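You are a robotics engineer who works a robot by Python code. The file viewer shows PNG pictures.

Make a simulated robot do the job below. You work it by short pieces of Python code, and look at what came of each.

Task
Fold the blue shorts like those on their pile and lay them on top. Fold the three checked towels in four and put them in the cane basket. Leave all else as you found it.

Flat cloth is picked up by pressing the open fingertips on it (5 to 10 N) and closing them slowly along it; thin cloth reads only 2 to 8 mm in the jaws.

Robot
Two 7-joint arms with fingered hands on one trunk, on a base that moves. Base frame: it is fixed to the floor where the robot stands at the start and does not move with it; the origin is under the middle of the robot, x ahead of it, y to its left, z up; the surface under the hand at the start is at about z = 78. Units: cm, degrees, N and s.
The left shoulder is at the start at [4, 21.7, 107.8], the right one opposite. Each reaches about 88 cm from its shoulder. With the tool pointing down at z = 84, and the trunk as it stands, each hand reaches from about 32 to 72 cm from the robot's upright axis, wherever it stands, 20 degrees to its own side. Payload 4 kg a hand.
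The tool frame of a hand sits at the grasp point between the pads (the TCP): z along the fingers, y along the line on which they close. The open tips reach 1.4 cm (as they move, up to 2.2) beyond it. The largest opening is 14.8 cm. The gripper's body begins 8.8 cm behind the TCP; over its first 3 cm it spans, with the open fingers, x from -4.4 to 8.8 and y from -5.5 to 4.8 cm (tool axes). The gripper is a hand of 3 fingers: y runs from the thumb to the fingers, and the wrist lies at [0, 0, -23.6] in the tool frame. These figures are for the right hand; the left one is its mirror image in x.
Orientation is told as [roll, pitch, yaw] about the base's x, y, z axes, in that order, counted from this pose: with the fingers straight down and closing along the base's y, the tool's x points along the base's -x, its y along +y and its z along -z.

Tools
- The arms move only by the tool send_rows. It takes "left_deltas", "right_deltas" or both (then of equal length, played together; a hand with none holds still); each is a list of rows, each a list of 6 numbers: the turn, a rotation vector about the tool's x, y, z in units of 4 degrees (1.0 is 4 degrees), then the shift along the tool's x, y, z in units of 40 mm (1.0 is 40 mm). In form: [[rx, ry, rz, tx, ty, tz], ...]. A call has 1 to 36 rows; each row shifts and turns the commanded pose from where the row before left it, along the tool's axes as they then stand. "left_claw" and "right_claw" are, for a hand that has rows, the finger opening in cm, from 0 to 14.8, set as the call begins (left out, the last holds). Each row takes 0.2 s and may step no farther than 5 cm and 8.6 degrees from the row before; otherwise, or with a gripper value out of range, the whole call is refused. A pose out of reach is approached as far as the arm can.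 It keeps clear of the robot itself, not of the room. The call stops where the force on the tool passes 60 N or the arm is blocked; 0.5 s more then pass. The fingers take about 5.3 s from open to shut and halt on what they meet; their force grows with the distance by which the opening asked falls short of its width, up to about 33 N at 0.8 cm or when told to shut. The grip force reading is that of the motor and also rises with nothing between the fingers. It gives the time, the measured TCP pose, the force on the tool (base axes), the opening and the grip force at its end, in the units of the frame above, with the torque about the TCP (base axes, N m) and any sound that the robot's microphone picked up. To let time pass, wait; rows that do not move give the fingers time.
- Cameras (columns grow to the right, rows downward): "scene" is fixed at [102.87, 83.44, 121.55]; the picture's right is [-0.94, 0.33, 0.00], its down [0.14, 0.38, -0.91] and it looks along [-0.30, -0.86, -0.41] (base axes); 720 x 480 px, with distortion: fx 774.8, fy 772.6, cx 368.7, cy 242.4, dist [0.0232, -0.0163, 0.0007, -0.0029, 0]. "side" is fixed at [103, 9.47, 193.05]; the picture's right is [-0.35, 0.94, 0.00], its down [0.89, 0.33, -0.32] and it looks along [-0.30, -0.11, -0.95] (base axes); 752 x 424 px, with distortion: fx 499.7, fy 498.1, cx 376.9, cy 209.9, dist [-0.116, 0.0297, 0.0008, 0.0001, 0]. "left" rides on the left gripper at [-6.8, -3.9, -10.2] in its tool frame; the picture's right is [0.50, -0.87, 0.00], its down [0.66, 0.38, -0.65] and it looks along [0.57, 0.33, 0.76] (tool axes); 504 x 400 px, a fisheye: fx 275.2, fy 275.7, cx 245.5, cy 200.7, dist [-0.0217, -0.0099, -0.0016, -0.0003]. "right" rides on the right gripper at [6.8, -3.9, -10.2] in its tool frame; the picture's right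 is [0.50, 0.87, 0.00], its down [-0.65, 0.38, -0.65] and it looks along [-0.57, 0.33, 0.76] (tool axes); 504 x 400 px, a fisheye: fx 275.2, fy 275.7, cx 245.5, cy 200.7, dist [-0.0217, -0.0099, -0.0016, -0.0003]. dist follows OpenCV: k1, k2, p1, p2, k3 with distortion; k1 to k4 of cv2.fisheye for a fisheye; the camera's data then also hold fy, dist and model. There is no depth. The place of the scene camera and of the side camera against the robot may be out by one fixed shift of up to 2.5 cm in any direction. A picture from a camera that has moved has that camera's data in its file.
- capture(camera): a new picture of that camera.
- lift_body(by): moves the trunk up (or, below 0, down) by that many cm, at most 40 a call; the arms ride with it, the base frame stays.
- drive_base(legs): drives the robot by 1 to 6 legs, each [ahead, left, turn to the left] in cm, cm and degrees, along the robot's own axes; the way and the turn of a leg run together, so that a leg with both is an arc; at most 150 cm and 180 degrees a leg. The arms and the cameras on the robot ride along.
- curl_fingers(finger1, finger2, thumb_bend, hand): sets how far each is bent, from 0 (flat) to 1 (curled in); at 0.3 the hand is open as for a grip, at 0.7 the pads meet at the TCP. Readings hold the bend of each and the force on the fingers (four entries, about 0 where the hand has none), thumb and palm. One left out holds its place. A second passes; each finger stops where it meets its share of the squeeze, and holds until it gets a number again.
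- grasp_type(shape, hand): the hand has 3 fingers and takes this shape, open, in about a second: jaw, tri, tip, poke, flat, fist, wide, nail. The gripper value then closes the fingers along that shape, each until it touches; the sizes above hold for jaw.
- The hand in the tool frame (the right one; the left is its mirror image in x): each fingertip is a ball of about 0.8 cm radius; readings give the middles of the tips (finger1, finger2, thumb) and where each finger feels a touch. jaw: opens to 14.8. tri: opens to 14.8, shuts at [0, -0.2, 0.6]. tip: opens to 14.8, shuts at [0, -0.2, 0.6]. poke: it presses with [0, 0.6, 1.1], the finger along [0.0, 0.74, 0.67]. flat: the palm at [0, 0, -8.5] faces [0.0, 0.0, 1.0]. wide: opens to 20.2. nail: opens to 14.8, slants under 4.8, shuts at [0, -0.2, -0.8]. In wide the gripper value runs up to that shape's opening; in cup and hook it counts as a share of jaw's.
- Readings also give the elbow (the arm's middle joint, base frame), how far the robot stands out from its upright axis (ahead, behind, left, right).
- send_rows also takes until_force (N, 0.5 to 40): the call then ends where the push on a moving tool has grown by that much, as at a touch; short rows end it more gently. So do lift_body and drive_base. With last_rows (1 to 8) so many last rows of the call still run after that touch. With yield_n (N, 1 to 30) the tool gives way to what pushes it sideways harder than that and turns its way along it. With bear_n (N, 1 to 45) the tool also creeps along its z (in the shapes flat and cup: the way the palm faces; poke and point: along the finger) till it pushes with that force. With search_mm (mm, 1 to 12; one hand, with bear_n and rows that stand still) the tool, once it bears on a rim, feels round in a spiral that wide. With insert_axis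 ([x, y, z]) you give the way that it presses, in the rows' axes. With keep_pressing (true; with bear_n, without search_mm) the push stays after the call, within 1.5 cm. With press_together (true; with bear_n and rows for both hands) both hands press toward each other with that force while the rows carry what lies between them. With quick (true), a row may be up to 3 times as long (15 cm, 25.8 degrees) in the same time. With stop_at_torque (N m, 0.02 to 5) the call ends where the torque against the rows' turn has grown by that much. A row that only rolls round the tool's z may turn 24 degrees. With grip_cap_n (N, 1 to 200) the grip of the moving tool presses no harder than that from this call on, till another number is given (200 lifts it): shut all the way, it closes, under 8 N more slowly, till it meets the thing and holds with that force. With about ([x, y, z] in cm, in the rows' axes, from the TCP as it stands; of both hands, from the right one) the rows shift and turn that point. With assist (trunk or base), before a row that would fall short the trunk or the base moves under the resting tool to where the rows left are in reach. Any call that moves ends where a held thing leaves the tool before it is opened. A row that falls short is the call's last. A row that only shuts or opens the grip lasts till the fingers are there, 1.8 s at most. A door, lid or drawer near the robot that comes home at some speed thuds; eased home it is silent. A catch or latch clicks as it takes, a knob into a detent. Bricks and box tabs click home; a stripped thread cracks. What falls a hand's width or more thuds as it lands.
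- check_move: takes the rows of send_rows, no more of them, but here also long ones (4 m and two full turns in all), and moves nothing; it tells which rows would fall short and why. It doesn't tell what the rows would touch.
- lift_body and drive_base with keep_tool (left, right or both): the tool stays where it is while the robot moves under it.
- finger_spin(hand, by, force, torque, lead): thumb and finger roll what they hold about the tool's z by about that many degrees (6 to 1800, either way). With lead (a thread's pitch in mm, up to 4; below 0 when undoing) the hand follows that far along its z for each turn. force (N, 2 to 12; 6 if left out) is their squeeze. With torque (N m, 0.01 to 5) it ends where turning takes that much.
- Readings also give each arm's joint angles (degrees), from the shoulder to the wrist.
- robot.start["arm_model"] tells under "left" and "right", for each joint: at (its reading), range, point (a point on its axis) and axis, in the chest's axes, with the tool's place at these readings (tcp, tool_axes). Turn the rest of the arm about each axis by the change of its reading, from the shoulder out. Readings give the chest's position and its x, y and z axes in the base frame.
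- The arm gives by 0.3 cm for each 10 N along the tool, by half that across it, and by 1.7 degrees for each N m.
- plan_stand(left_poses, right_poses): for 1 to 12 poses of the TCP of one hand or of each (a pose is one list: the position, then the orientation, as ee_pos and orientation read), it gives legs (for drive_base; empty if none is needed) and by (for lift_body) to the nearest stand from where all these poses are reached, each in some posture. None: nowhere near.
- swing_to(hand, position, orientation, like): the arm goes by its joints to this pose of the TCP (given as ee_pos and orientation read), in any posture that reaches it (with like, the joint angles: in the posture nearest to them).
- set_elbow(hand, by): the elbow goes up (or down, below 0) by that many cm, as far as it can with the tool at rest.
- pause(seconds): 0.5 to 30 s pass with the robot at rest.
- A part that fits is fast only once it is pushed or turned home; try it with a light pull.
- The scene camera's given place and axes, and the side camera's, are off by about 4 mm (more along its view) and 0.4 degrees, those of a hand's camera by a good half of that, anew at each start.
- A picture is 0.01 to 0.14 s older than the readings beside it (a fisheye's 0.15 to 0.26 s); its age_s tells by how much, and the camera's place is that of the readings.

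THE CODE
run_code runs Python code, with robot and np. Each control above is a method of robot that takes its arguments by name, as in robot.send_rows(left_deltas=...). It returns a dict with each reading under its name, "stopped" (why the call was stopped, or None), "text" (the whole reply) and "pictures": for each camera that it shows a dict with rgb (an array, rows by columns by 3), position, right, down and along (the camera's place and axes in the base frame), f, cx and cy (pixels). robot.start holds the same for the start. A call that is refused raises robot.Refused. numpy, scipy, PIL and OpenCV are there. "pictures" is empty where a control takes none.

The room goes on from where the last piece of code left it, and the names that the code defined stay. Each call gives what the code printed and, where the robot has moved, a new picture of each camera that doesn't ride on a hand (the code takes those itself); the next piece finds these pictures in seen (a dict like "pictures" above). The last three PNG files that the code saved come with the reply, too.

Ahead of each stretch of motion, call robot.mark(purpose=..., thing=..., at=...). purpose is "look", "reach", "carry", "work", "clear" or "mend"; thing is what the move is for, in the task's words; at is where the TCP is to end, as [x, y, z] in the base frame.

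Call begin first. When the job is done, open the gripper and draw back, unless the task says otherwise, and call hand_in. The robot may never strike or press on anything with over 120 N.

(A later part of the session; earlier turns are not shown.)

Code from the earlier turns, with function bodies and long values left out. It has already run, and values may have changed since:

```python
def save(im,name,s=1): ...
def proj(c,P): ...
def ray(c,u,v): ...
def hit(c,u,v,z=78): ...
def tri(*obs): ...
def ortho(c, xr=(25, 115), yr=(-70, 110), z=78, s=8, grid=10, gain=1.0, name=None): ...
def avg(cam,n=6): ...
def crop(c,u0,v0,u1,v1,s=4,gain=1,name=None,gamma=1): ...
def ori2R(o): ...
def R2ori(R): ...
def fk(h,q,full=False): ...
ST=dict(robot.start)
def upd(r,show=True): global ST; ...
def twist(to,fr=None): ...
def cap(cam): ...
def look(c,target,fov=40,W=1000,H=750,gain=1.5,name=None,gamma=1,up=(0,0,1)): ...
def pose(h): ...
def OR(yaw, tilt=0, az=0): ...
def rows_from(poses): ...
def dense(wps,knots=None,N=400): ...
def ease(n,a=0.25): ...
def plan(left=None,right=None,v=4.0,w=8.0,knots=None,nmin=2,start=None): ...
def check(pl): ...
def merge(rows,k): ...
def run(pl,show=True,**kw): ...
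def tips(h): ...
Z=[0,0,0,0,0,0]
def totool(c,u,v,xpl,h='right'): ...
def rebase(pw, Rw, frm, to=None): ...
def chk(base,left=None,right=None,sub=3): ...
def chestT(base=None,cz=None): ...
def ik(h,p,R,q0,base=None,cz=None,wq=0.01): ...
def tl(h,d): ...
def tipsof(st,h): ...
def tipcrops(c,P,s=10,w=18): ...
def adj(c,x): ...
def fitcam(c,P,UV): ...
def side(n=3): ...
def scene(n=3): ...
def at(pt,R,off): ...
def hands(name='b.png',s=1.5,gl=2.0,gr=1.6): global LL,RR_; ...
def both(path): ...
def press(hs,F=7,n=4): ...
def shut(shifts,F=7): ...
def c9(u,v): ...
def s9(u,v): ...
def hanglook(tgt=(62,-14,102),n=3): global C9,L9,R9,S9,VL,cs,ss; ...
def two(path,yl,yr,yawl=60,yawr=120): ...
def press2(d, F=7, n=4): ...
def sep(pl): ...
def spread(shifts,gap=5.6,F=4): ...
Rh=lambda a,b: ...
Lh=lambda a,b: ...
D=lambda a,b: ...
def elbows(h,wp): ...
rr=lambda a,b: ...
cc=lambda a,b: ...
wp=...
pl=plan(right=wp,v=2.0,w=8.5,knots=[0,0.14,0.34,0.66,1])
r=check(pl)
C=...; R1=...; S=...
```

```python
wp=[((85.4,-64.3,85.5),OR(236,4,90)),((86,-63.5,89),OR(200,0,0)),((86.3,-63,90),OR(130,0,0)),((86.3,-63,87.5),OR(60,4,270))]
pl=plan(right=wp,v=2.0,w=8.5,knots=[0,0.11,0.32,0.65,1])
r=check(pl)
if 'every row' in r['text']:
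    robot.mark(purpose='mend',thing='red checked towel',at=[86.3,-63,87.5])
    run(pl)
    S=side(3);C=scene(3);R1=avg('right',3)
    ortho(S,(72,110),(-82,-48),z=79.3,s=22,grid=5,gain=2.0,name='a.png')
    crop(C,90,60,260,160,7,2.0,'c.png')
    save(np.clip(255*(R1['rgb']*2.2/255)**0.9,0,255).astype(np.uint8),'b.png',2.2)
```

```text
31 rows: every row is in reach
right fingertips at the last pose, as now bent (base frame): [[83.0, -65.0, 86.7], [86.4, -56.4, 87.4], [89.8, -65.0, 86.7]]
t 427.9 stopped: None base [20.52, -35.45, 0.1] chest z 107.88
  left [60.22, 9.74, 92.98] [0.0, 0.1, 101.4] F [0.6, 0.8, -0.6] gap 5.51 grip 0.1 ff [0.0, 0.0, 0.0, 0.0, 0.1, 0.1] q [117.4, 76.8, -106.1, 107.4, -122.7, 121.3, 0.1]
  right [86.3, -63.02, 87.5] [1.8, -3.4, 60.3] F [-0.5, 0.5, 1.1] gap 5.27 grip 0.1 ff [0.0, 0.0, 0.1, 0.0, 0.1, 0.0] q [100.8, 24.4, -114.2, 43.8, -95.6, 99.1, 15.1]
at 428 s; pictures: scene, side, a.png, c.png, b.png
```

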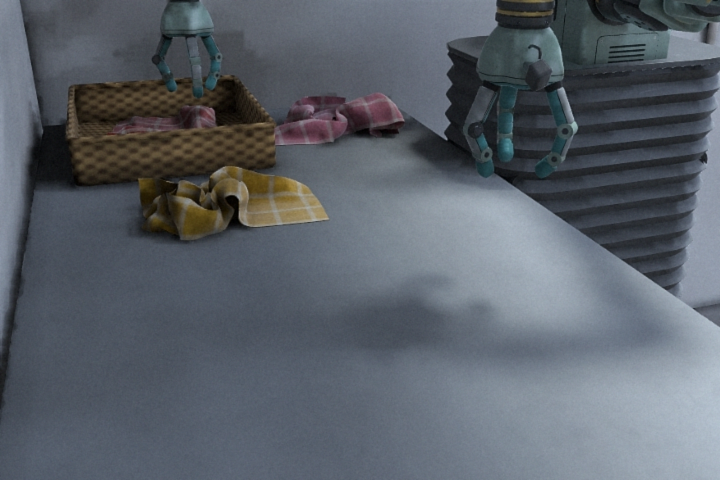

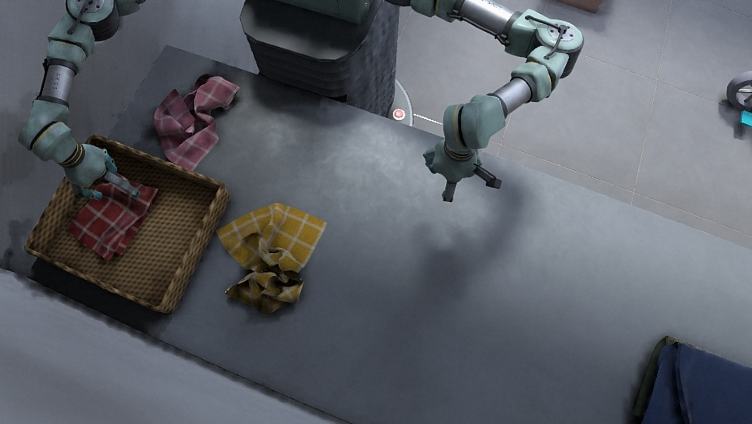

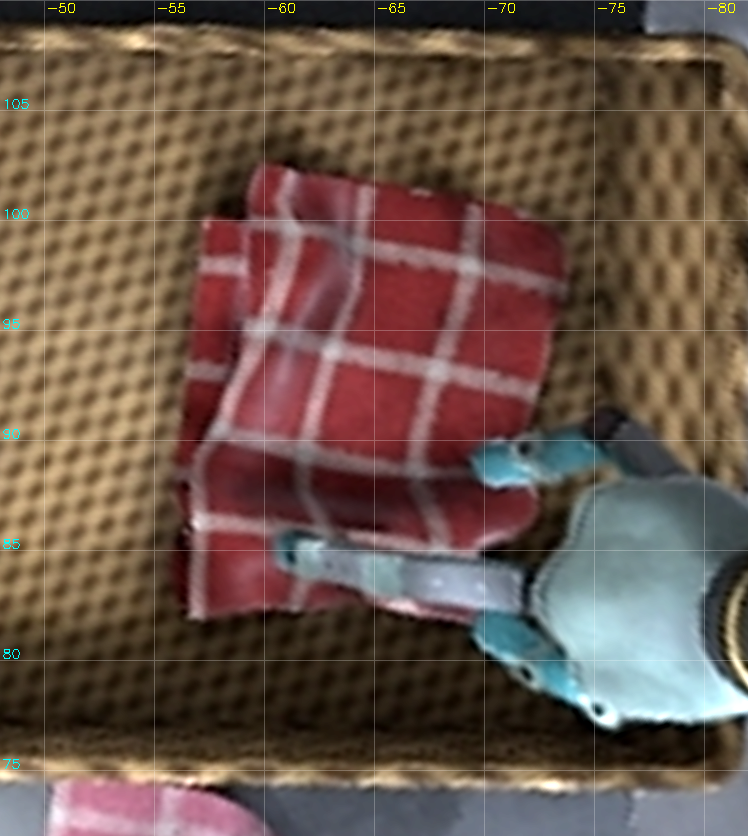

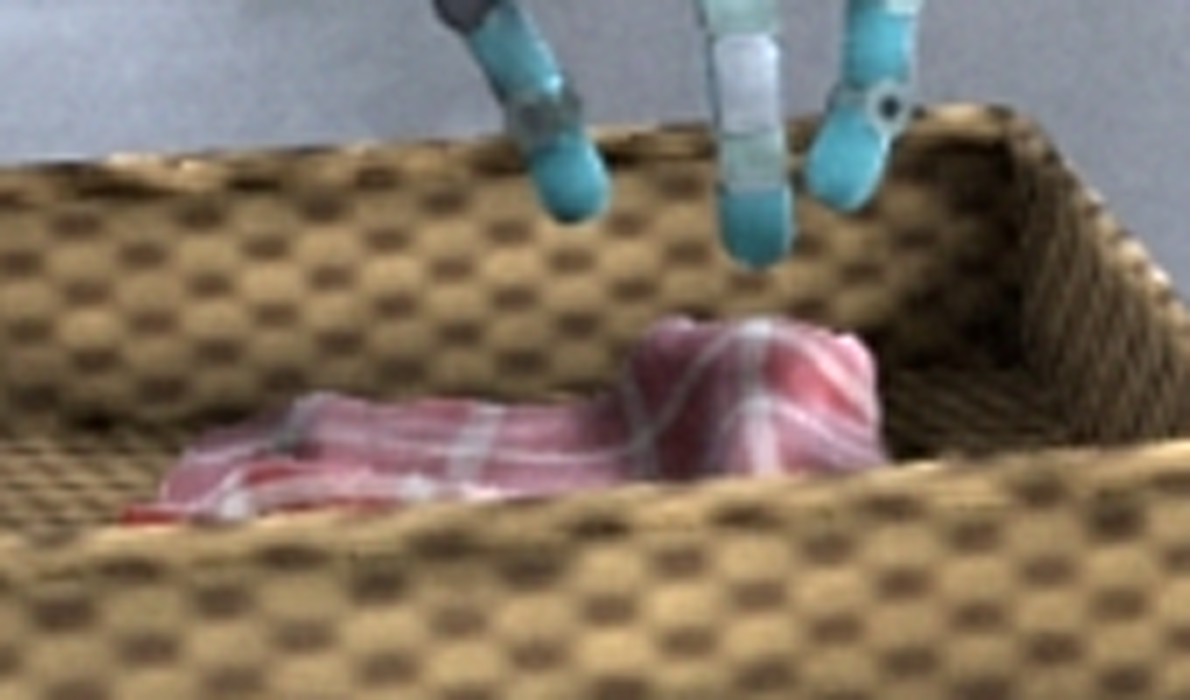

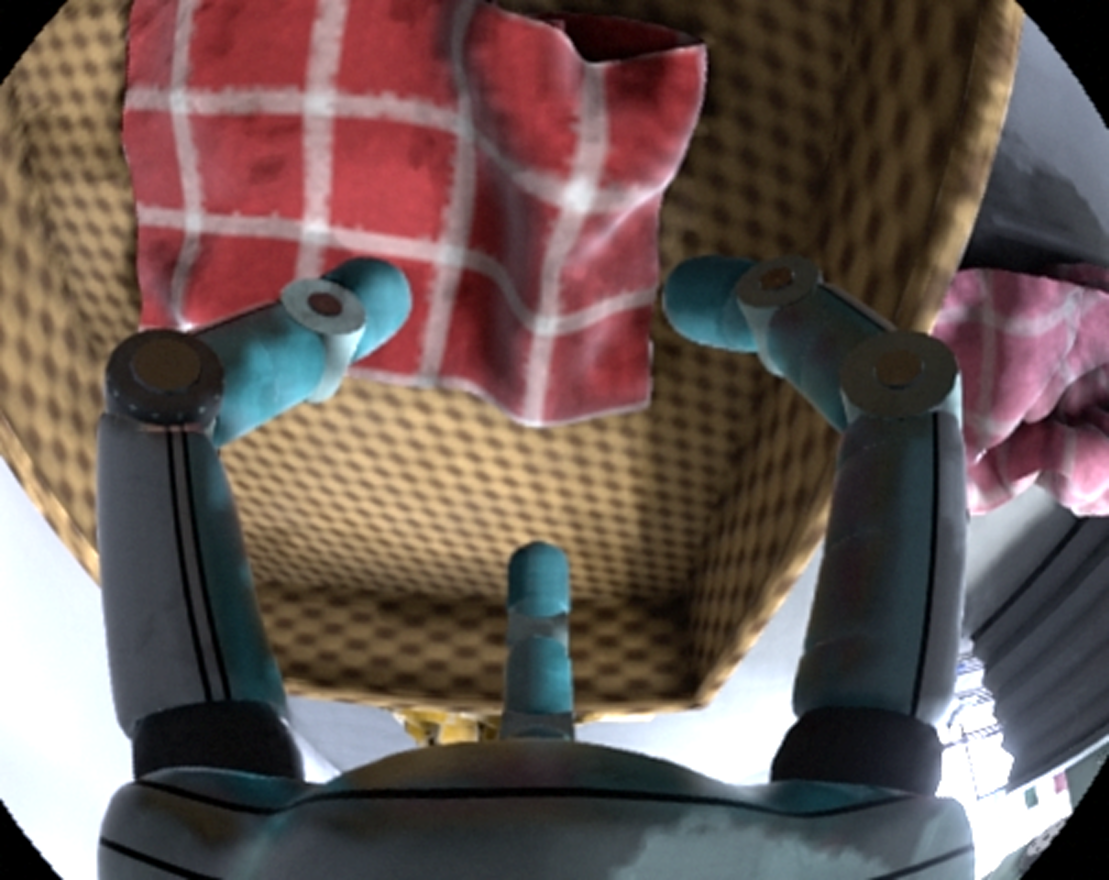

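```python
for n,a,b in[('corner',(700,47),(850,338)),('stripe end',(592,63),(755,320)),('lobe',(560,22),(678,318)),('cross',(580,195),(750,343)),('cross2',(545,325),(752,408)),('cross body',(465,125),(640,440)),('fold3',(665,188),(868,385))]:
    print(n,tri(rr(*a),cc(*b)))
for n,a in[('fold at stripe2',(655,295)),('fold +y corner',(650,405)),('lower edge',(560,15)),('lower edge2',(690,40)),('ridge +y',(535,422))]:
    print(n,hit(*rr(*a),79.3).round(1),hit(*rr(*a),80.3).round(1))
V=look(R1,(86,-66,81),60,W=1000,H=800,gain=3.0,name='a.png',gamma=0.8)
```

```text
corner (array([ 82.28, -69.91,  81.39]), [0.08397920158323455, 0.08397920158322322])
stripe end (array([ 85.01, -69.34,  82.26]), [0.1471869530342362, 0.14718695303423615])
lobe (array([ 86.38, -70.44,  82.23]), [0.4579450454348303, 0.4579450454348325])
cross (array([ 85.41, -65.88,  82.51]), [0.06391701076955643, 0.06391701076958665])
cross2 (array([ 86.17, -61.39,  81.87]), [0.03488502148706799, 0.03488502148708512])
cross body (array([ 88.54, -67.08,  79.73]), [0.0090068401204028, 0.009006840120382812])
fold3 (array([ 82.64, -65.62,  81.08]), [0.22893534720167927, 0.22893534720172065])
fold at stripe2 [ 82.4 -61.   79.3] [ 82.6 -61.6  80.3]
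fold +y corner [ 82.  -56.   79.3] [ 82.2 -56.9  80.3]
lower edge [ 85.8 -70.4  79.3] [ 85.9 -70.4  80.3]
lower edge2 [ 82.2 -69.9  79.3] [ 82.4 -70.   80.3]
ridge +y [ 86.5 -55.   79.3] [ 86.5 -55.9  80.3]
at 428 s; pictures: a.png
```

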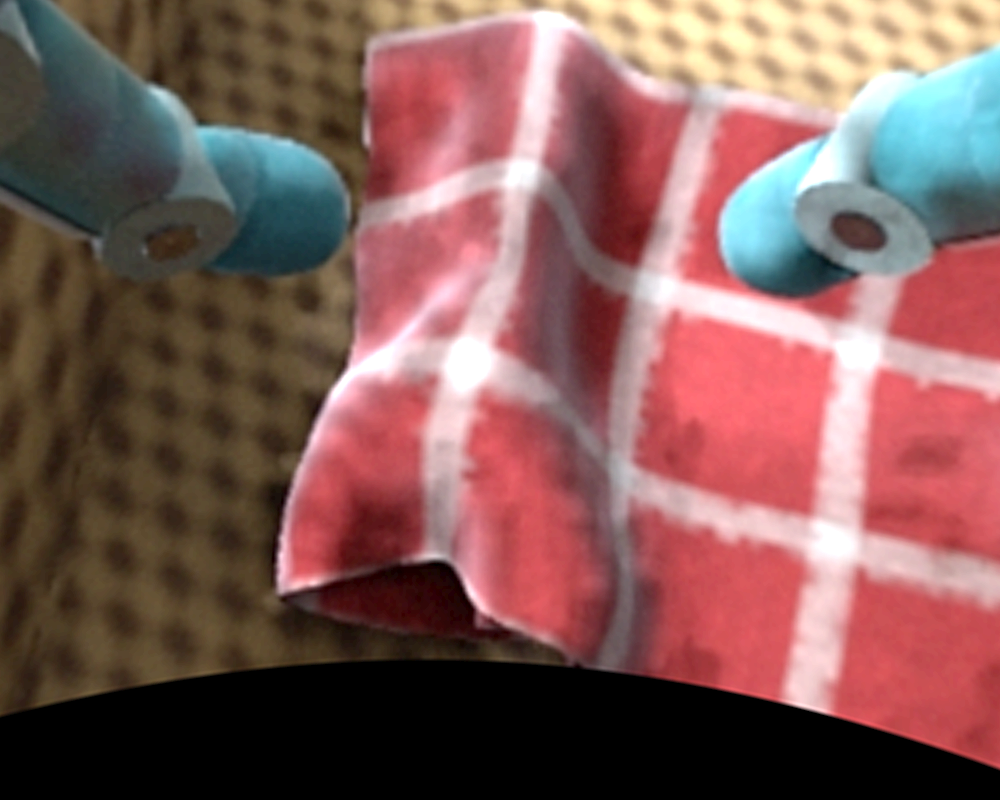

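```python
wp=[((87.7,-63.4,84.5),OR(60,5,270)),((87.7,-63.5,81.2),OR(60,5,270))]
pl=plan(right=wp,v=1.2,w=4)
robot.mark(purpose='mend',thing='red checked towel',at=[87.7,-63.5,80.4])
run(pl)
r=upd(robot.send_rows(right_deltas=[Z]*4,bear_n=6,keep_pressing=True))
print(tips('right'))
R1=avg('right',2);C=scene(3)
crop(C,90,60,260,160,7,2.0,'c.png')
save(np.clip(255*(R1['rgb']*2.2/255)**0.9,0,255).astype(np.uint8),'b.png',2.2)
```

```text
t 430.6 stopped: None base [20.52, -35.45, 0.1] chest z 107.88
  left [60.21, 9.73, 92.99] [0.0, 0.1, 101.4] F [0.4, 0.4, -0.6] gap 5.51 grip 0.1 ff [0.1, 0.0, 0.0, 0.0, 0.0, 0.1] q [117.4, 76.8, -106.1, 107.4, -122.7, 121.3, 0.1]
  right [87.7, -63.54, 81.2] [2.6, -4.2, 59.7] F [-0.4, 0.3, 0.8] gap 5.26 grip 0.0 ff [0.0, 0.1, 0.0, 0.0, 0.0, 0.1] q [92.5, 20.0, -112.8, 30.8, -93.8, 96.1, 9.1]
t 431.8 stopped: None base [20.52, -35.45, 0.1] chest z 107.88
  left [60.22, 9.74, 92.98] [0.0, 0.1, 101.4] F [0.5, 0.9, -0.2] gap 5.51 grip 0.1 ff [0.1, 0.0, 0.0, 0.0, 0.1, 0.0] q [117.4, 76.8, -106.1, 107.4, -122.7, 121.3, 0.1]
  right [87.73, -63.44, 80.67] [2.7, -4.2, 59.8] F [-0.7, -0.7, 1.6] gap 5.24 grip 0.0 ff [0.2, 0.0, 0.0, 0.0, 0.0, 0.0] q [91.9, 19.6, -112.7, 30.1, -93.7, 95.8, 8.8]
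[[ 84.44 -65.44  79.9 ]
 [ 87.75 -56.79  80.64]
 [ 91.15 -65.37  79.89]]
at 432 s; pictures: scene, side, c.png, b.png
```

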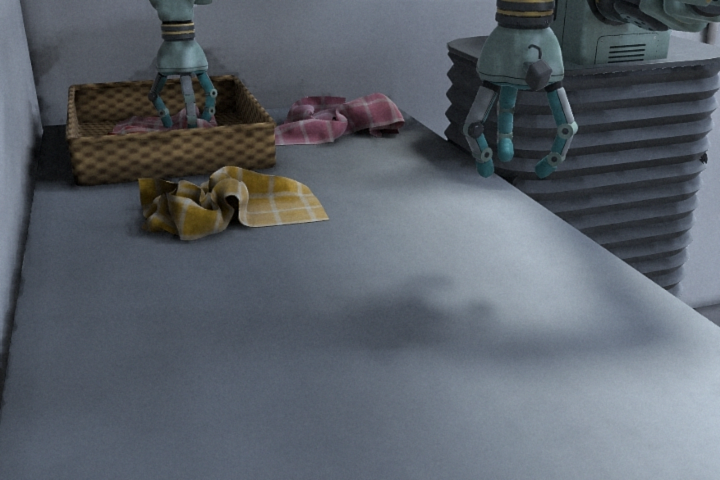

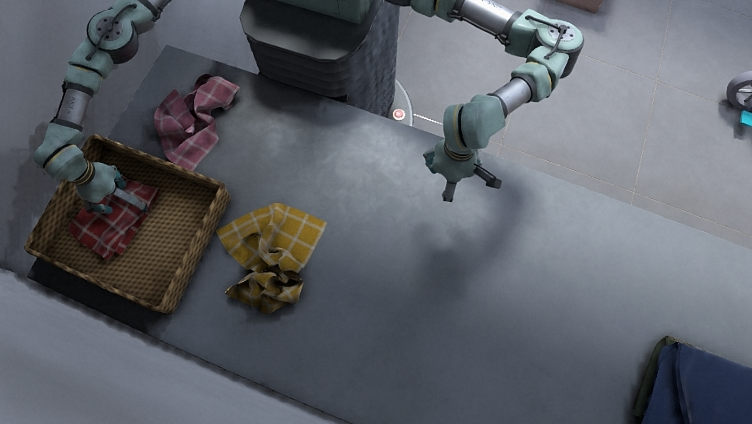

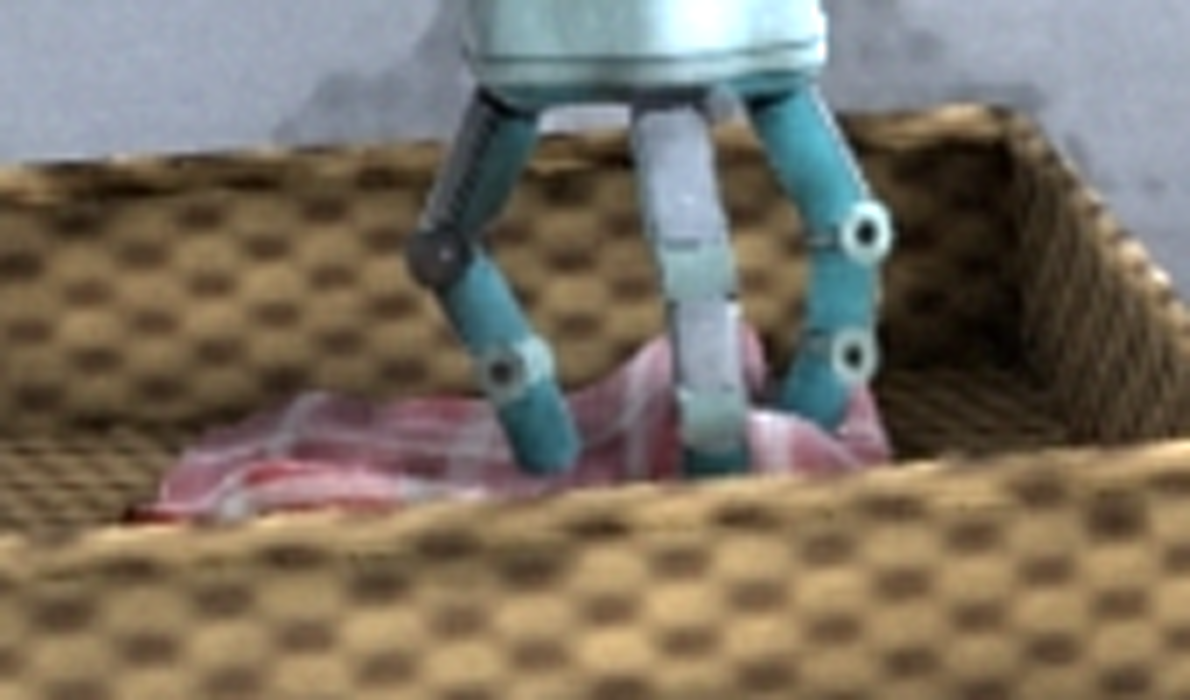

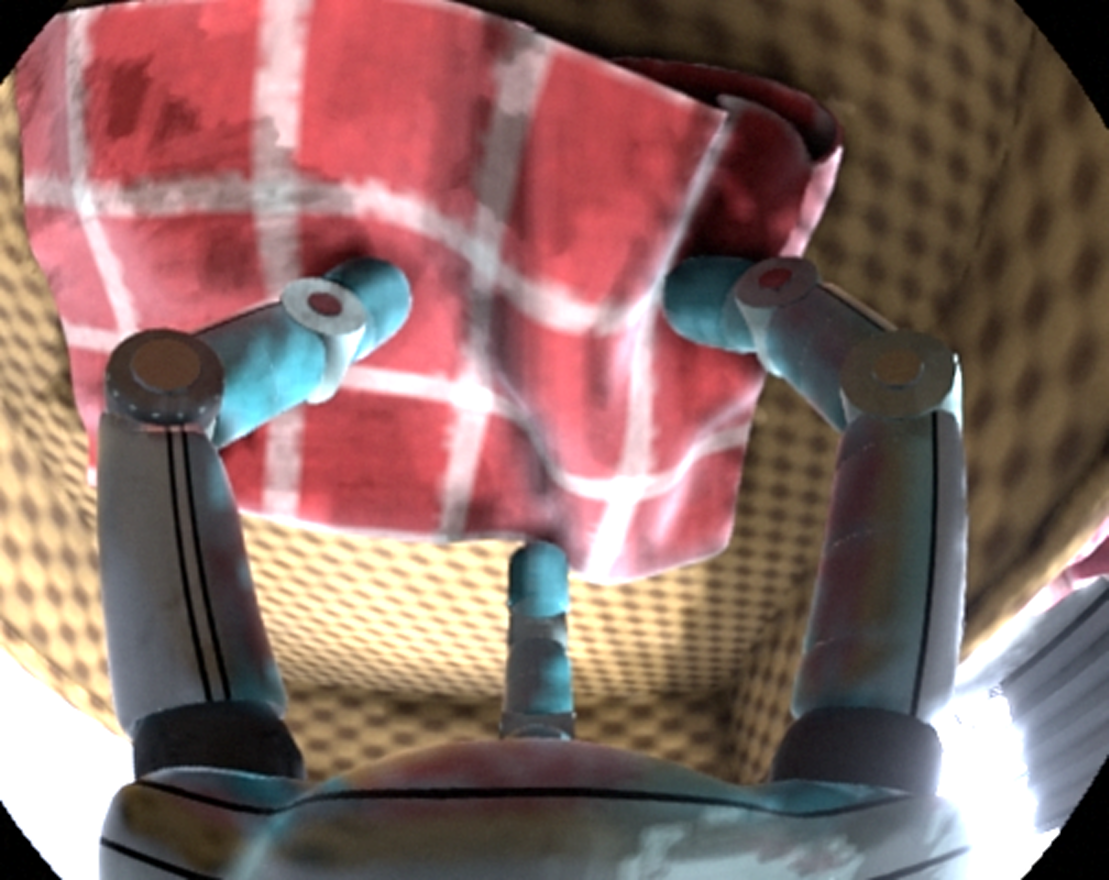

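```python
r=upd(robot.send_rows(right_deltas=[Z]*4,bear_n=6,keep_pressing=True))
print(tips('right'))
upd(robot.curl_fingers(finger1=0.42,thumb_bend=0.43,hand='right'));print(tips('right'),ST['right_bend'])
R1=avg('right',2);C=scene(3);S=side(3)
ortho(S,(72,110),(-82,-48),z=79.3,s=22,grid=5,gain=2.0,name='a.png')
crop(C,90,60,260,160,7,2.0,'c.png')
save(np.clip(255*(R1['rgb']*1.8/255)**0.9,0,255).astype(np.uint8),'b.png',2.2)
```

```text
t 433.0 stopped: None base [20.52, -35.45, 0.1] chest z 107.88
  left [60.2, 9.75, 92.99] [-0.1, 0.1, 101.4] F [0.2, 0.5, -0.4] gap 5.51 grip 0.1 ff [0.0, 0.0, 0.1, 0.0, 0.1, 0.1] q [117.4, 76.7, -106.1, 107.4, -122.7, 121.3, 0.1]
  right [87.7, -63.43, 80.44] [2.6, -4.1, 59.7] F [-0.9, -0.4, 5.0] gap 5.24 grip 0.1 ff [0.0, 0.0, 0.0, 0.0, 0.0, 0.1] q [91.6, 19.5, -112.7, 29.8, -93.7, 95.6, 8.8]
[[ 84.37 -65.38  79.64]
 [ 87.73 -56.78  80.39]
 [ 91.12 -65.37  79.66]]
t 433.9 stopped: None base [20.52, -35.45, 0.1] chest z 107.88
  left [60.2, 9.75, 92.98] [0.0, 0.1, 101.4] F [0.3, 0.5, -0.4] gap 5.51 grip 0.0 ff [0.0, 0.1, 0.0, 0.0, 0.1, 0.1] q [117.4, 76.7, -106.1, 107.4, -122.7, 121.3, 0.2]
  right [87.74, -63.33, 80.42] [2.6, -4.1, 59.8] F [-0.1, 0.6, 4.8] gap 8.08 grip 0.1 ff [0.0, 0.0, 0.0, 0.0, 0.1, 0.0] q [91.6, 19.3, -112.7, 29.6, -93.7, 95.7, 8.7]
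[[ 82.93 -66.04  79.63]
 [ 87.76 -56.68  80.37]
 [ 92.52 -66.08  79.59]] [0.44, 0.38, 0.44]
at 434 s; pictures: scene, side, a.png, c.png, b.png
```

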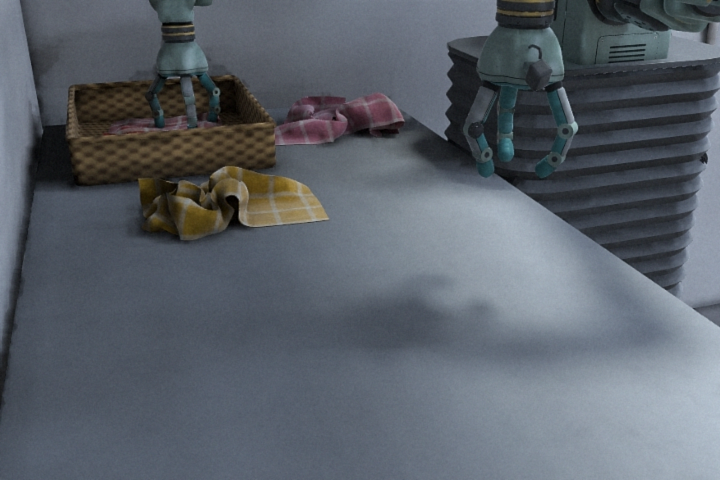

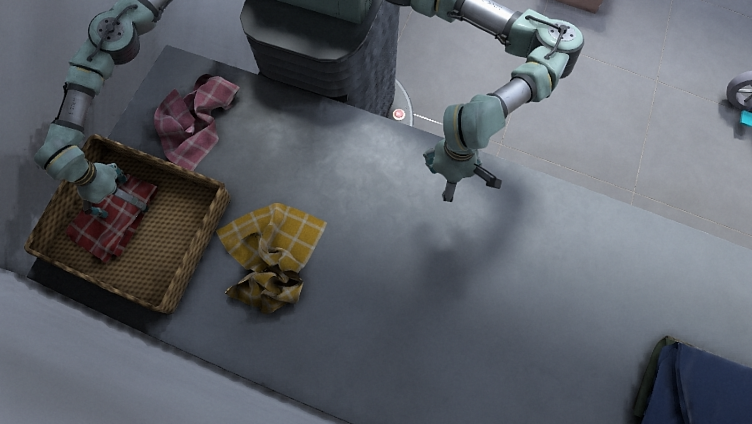

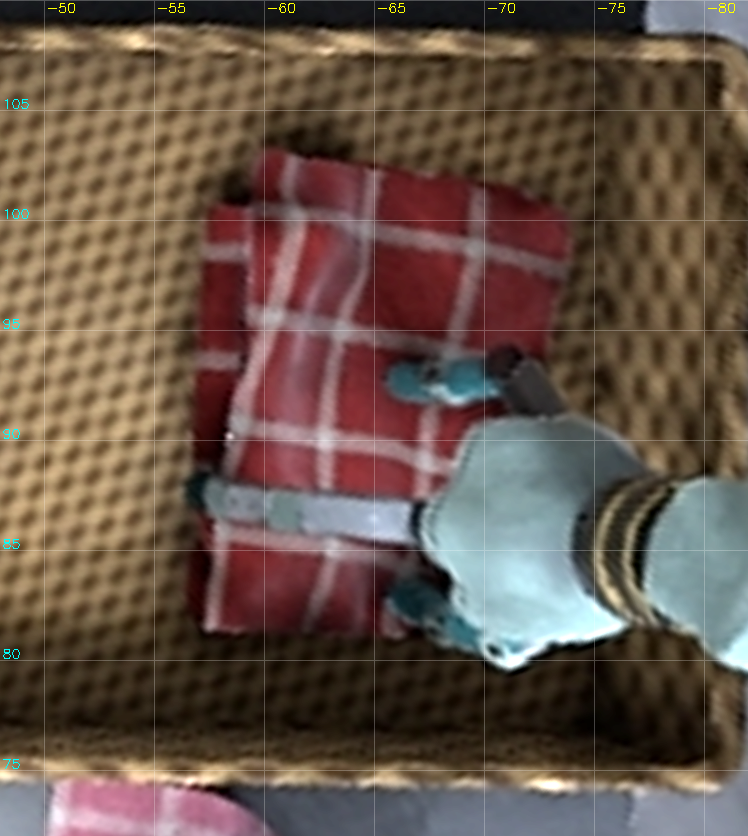

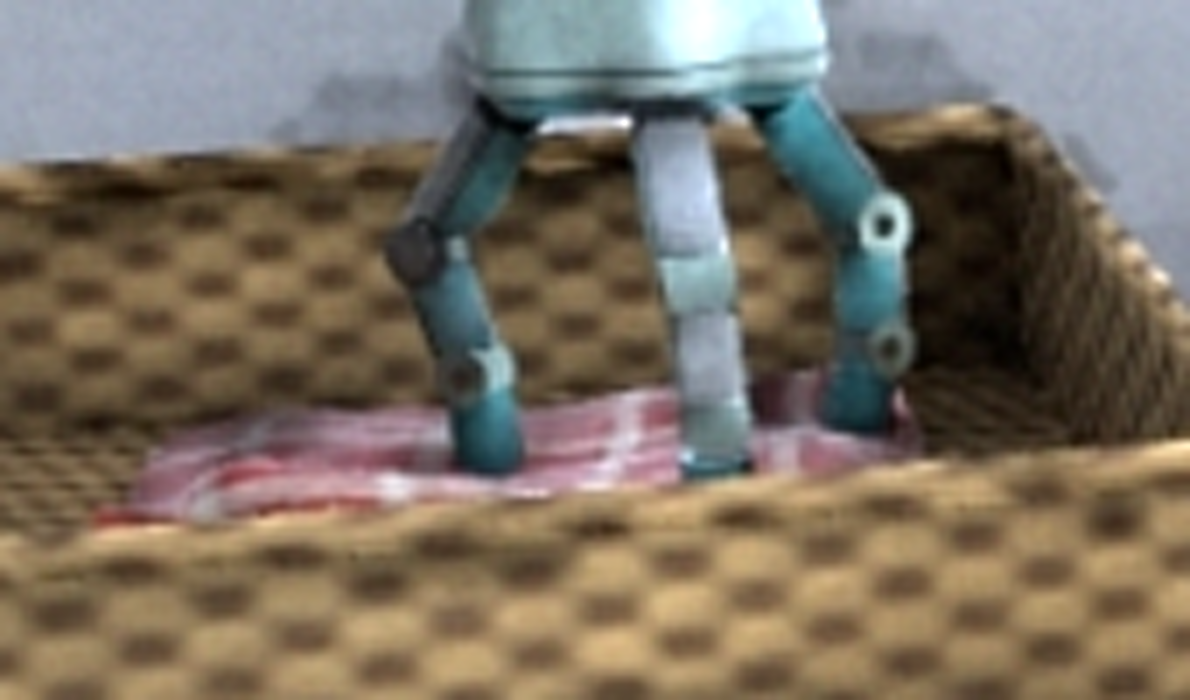

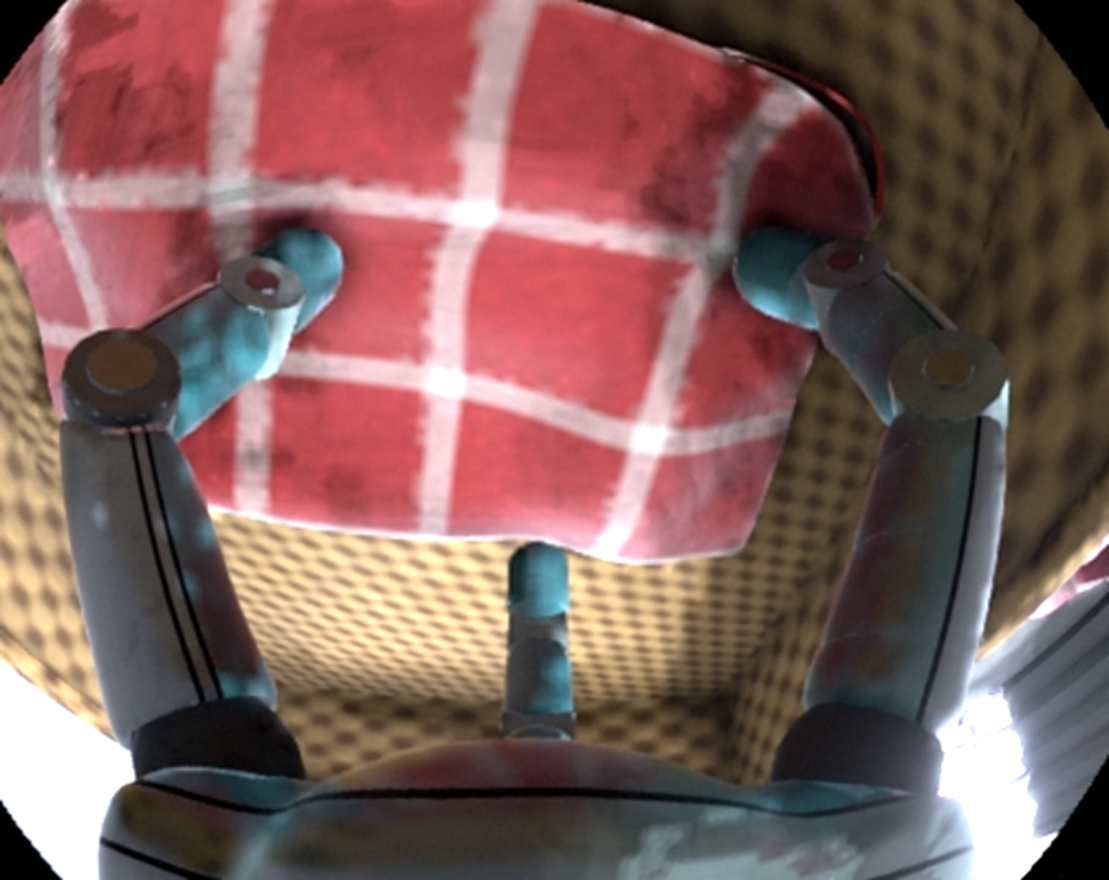

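```python
S=side(6);C=scene(6)
ortho(S,(42,82),(-78,-40),z=78.3,s=24,grid=5,gain=1.9,name='a.png')
crop(C,260,80,420,160,8,1.8,'c.png')
crop(S,140,60,255,185,8,1.8,'b.png')
```

```text
at 434 s; pictures: a.png, c.png, b.png
```

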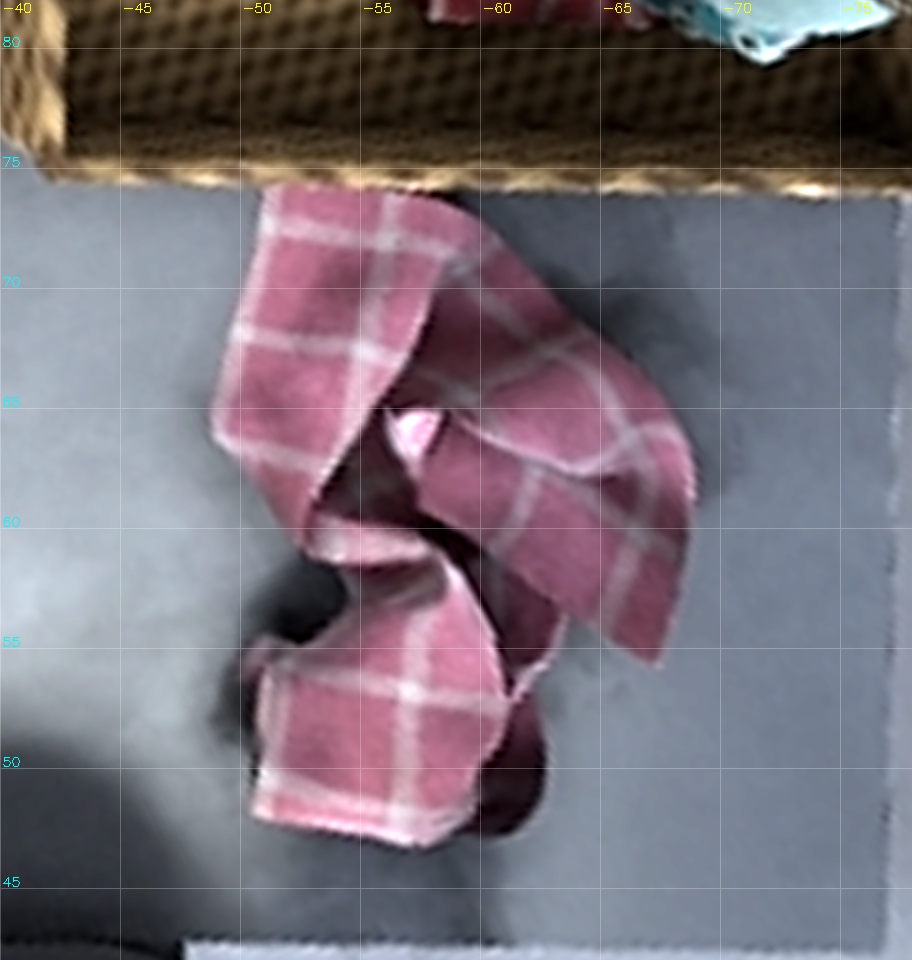

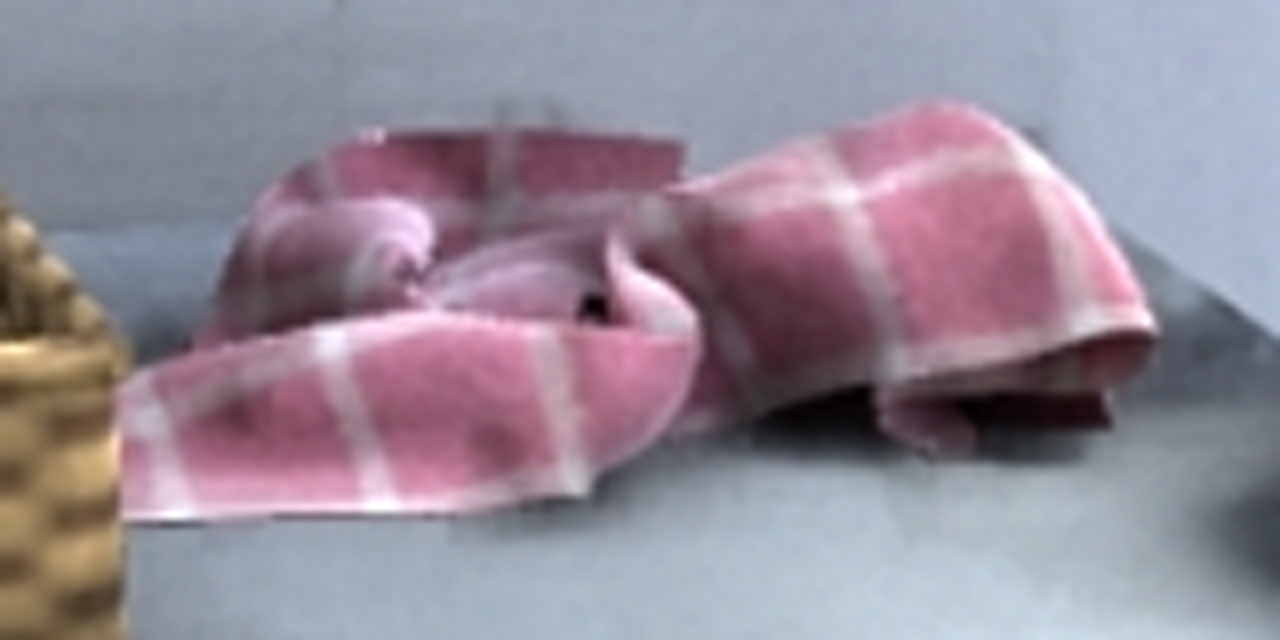

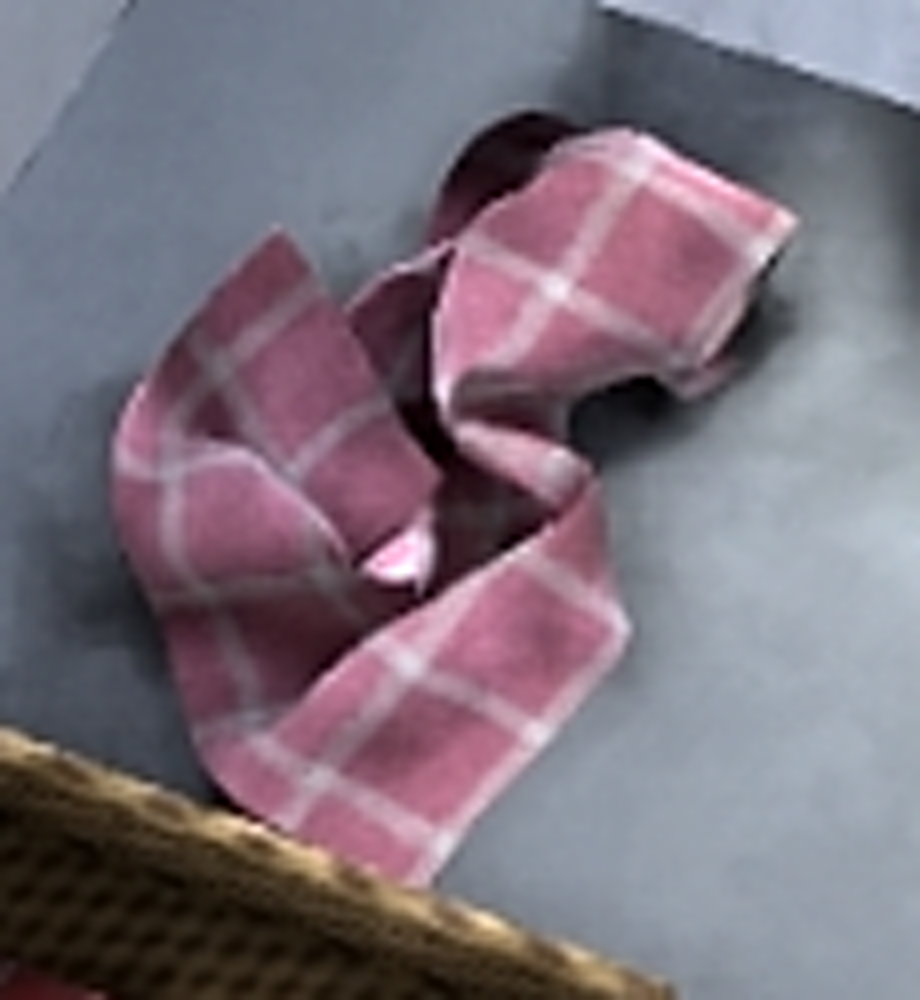

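```python
c8=lambda a,b:(C,260+(a+.5)/8-.5,80+(b+.5)/8-.5)
s8=lambda a,b:(S,140+(a+.5)/8-.5,60+(b+.5)/8-.5)
for n,a,b in[('P1',(683,143),(280,230)),('stripe on edge',(503,130),(188,330)),('cross',(498,208),(215,362)),('stripe other edge',(690,210),(315,290)),('edge next stripe',(320,165),(118,455))]:
    print(n,tri(c8(*a),s8(*b)))
B=(16.5,-6.7,0)
elbows('right',[((87,-63.5,90),OR(60)),((78,-64,94),OR(60)),((68,-64,93),OR(60)),((60,-64,90),OR(60))])
```

```text
P1 (array([ 56.2 , -64.22,  82.77]), [0.06868051537936211, 0.06868051537935276])
stripe on edge (array([ 60.72, -64.94,  83.28]), [0.08487555944331814, 0.08487555944332452])
cross (array([ 60.84, -64.79,  81.37]), [0.02046963052646981, 0.02046963052646596])
stripe other edge (array([ 56.84, -62.9 ,  81.32]), [0.43589820545286445, 0.4358982054528629])
edge next stripe (array([ 65.35, -65.27,  82.69]), [0.048049178707334425, 0.04804917870732669])
[ 87.  -63.5  90. ] err 0.00 elbow [ 59.3 -67.3 114.2]
[ 78 -64  94] err 0.00 elbow [ 53.4 -77.1 119. ]
[ 68 -64  93] err 0.00 elbow [ 48.  -83.4 118.6]
[ 60 -64  90] err 0.00 elbow [ 44.3 -86.9 116.6]
at 434 s; pictures: none, as the robot has not moved
```

```python
wp=[((87.6,-63.3,85),OR(61,3,270)),((85.5,-63.3,91),OR(75)),((79,-63.5,93.5),OR(100))]
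pl=plan(right=wp,v=3.0,w=8)
r=check(pl)
if 'every row' in r['text']:
    robot.mark(purpose='clear',thing='red checked towel',at=[79,-63.5,93.5])
    r=run(pl)
    if r['stopped']:
        pl=plan(right=wp if pose('right')[0][2]<83 else wp[1:],v=3.0,w=8);r=run(pl)
    R1=avg('right',3);S=side(4);C=scene(4)
    ortho(S,(72,110),(-82,-48),z=79.3,s=22,grid=5,gain=2.0,name='a.png')
    crop(C,90,60,260,160,7,2.0,'c.png')
    save(np.clip(255*(R1['rgb']*1.8/255)**0.9,0,255).astype(np.uint8),'b.png',2.2)
```

```text
10 rows: every row is in reach
right fingertips at the last pose, as now bent (base frame): [[77.1, -68.8, 92.6], [74.7, -58.5, 92.7], [84.5, -62.7, 92.7]]
t 435.0 stopped: stopped in row 3 (right hand): the held thing left the tool; the commanded pose is now the measured one base [20.52, -35.45, 0.1] chest z 107.88
  left [60.22, 9.72, 93.0] [0.0, 0.1, 101.4] F [0.3, 0.9, -0.6] gap 5.51 grip 0.0 ff [0.0, 0.0, 0.0, 0.0, 0.0, 0.0] q [117.4, 76.8, -106.1, 107.4, -122.7, 121.3, 0.1]
  right [87.23, -63.5, 86.12] [1.0, -2.5, 63.7] F [-0.5, 0.7, 0.1] gap 8.62 grip 0.0 ff [0.0, 0.0, 0.0, 0.1, 0.1, 0.1] q [98.7, 21.8, -114.8, 37.9, -95.8, 99.2, 8.6]
t 437.7 stopped: None base [20.52, -35.45, 0.1] chest z 107.88
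  left [60.23, 9.73, 92.98] [0.0, 0.1, 101.4] F [0.4, 0.3, -0.5] gap 5.51 grip 0.0 ff [0.0, 0.0, 0.0, 0.1, 0.0, 0.0] q [117.4, 76.7, -106.1, 107.3, -122.7, 121.3, 0.1]
  right [79.05, -63.49, 93.49] [-0.1, 0.1, 100.1] F [-0.3, 0.6, 0.5] gap 8.62 grip 0.0 ff [0.0, 0.0, 0.0, 0.1, 0.1, 0.0] q [113.5, 35.3, -116.8, 73.4, -99.4, 100.6, -8.6]
at 438 s; pictures: scene, side, a.png, c.png, b.png
```

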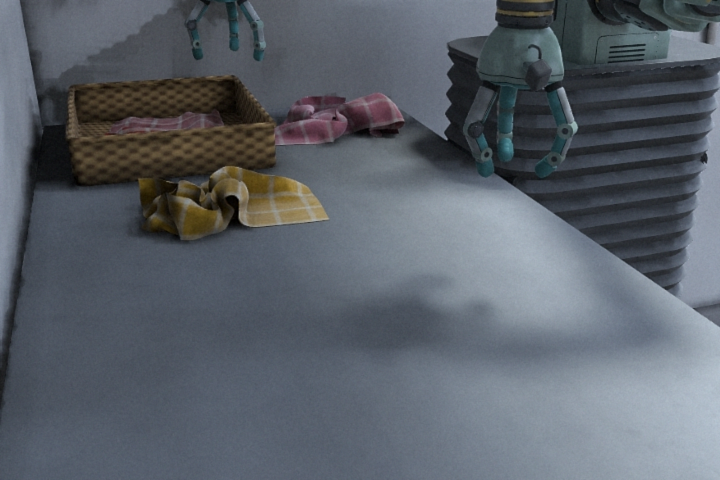

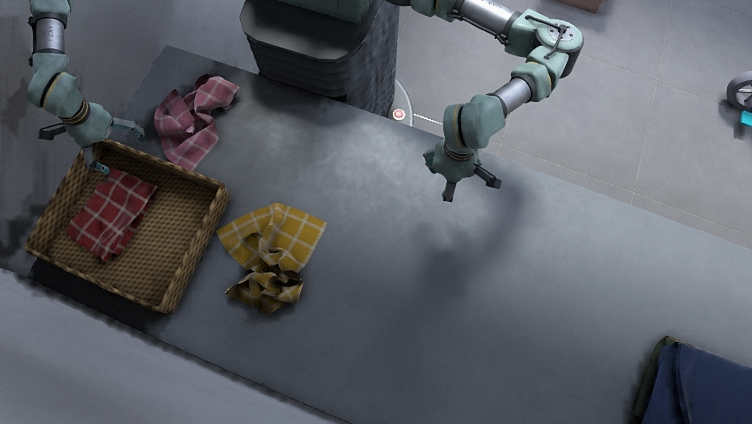

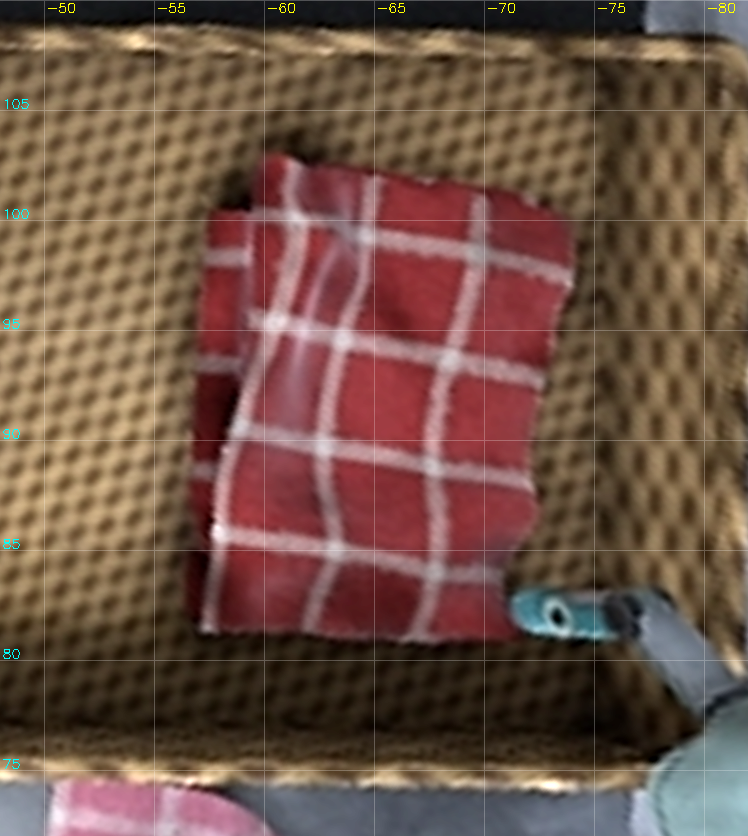

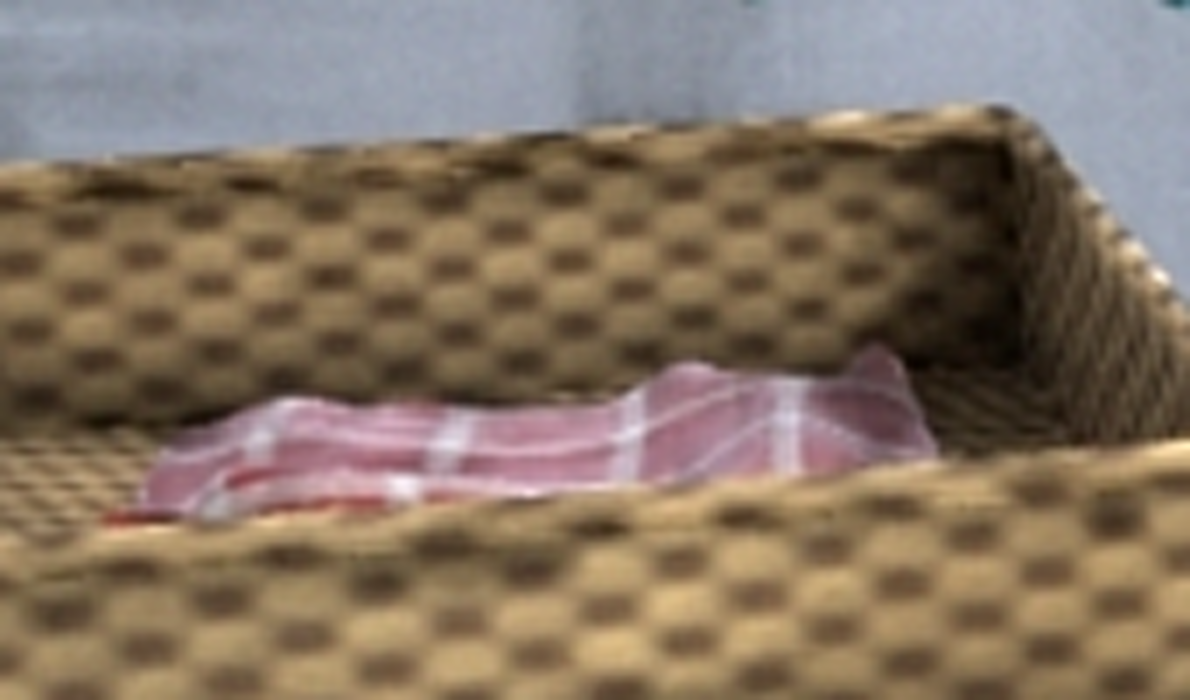

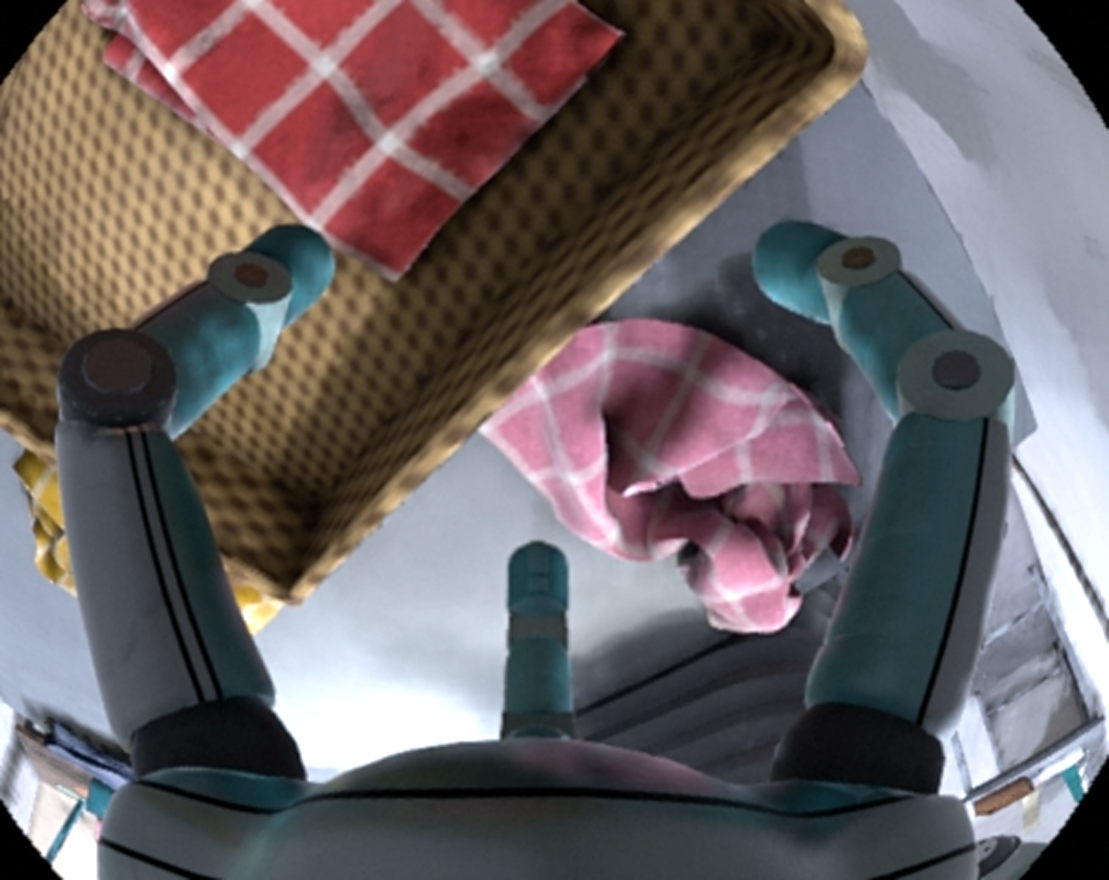

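```python
robot.mark(purpose='reach',thing='pink checked towel',at=[58.3,-64.8,81.7])
upd(robot.drive_base(legs=[twist((19.5,-19.5,0))],keep_tool='right'))
wp=[((70,-64.5,92.5),OR(135)),((60.5,-65,89),OR(175)),((58.4,-64.9,86.3),OR(180))]
pl=plan(right=wp,v=3.0,w=8)
r=check(pl);elbows('right',wp)
```

```text
t 441.6 stopped: None base [19.5, -20.01, -0.0] chest z 107.88
  left [59.2, 25.3, 93.02] [-0.1, 0.1, 101.4] F [0.6, 0.0, -0.8] gap 5.51 grip 0.1 ff [0.1, 0.0, 0.1, 0.0, 0.0, 0.0] q [117.4, 76.7, -106.1, 107.3, -122.7, 121.3, 0.1]
  right [79.11, -63.79, 93.49] [-0.1, 0.0, 100.1] F [0.1, 0.9, 0.0] gap 8.62 grip 0.0 ff [0.1, 0.0, 0.0, 0.1, 0.0, 0.0] q [112.7, 41.6, -122.7, 53.0, -99.4, 104.9, -37.1]
13 rows: every row is in reach
right fingertips at the last pose, as now bent (base frame): [[63.5, -67.7, 85.7], [52.5, -68.1, 85.7], [58.4, -59.0, 85.7]]
[ 70.  -64.5  92.5] err 0.00 elbow [ 43.  -71.3 117.9]
[ 60.5 -65.   89. ] err 0.00 elbow [ 34.9 -76.  114.7]
[ 58.4 -64.9  86.3] err 0.00 elbow [ 33.3 -76.8 113.1]
at 442 s; pictures: scene, side
```

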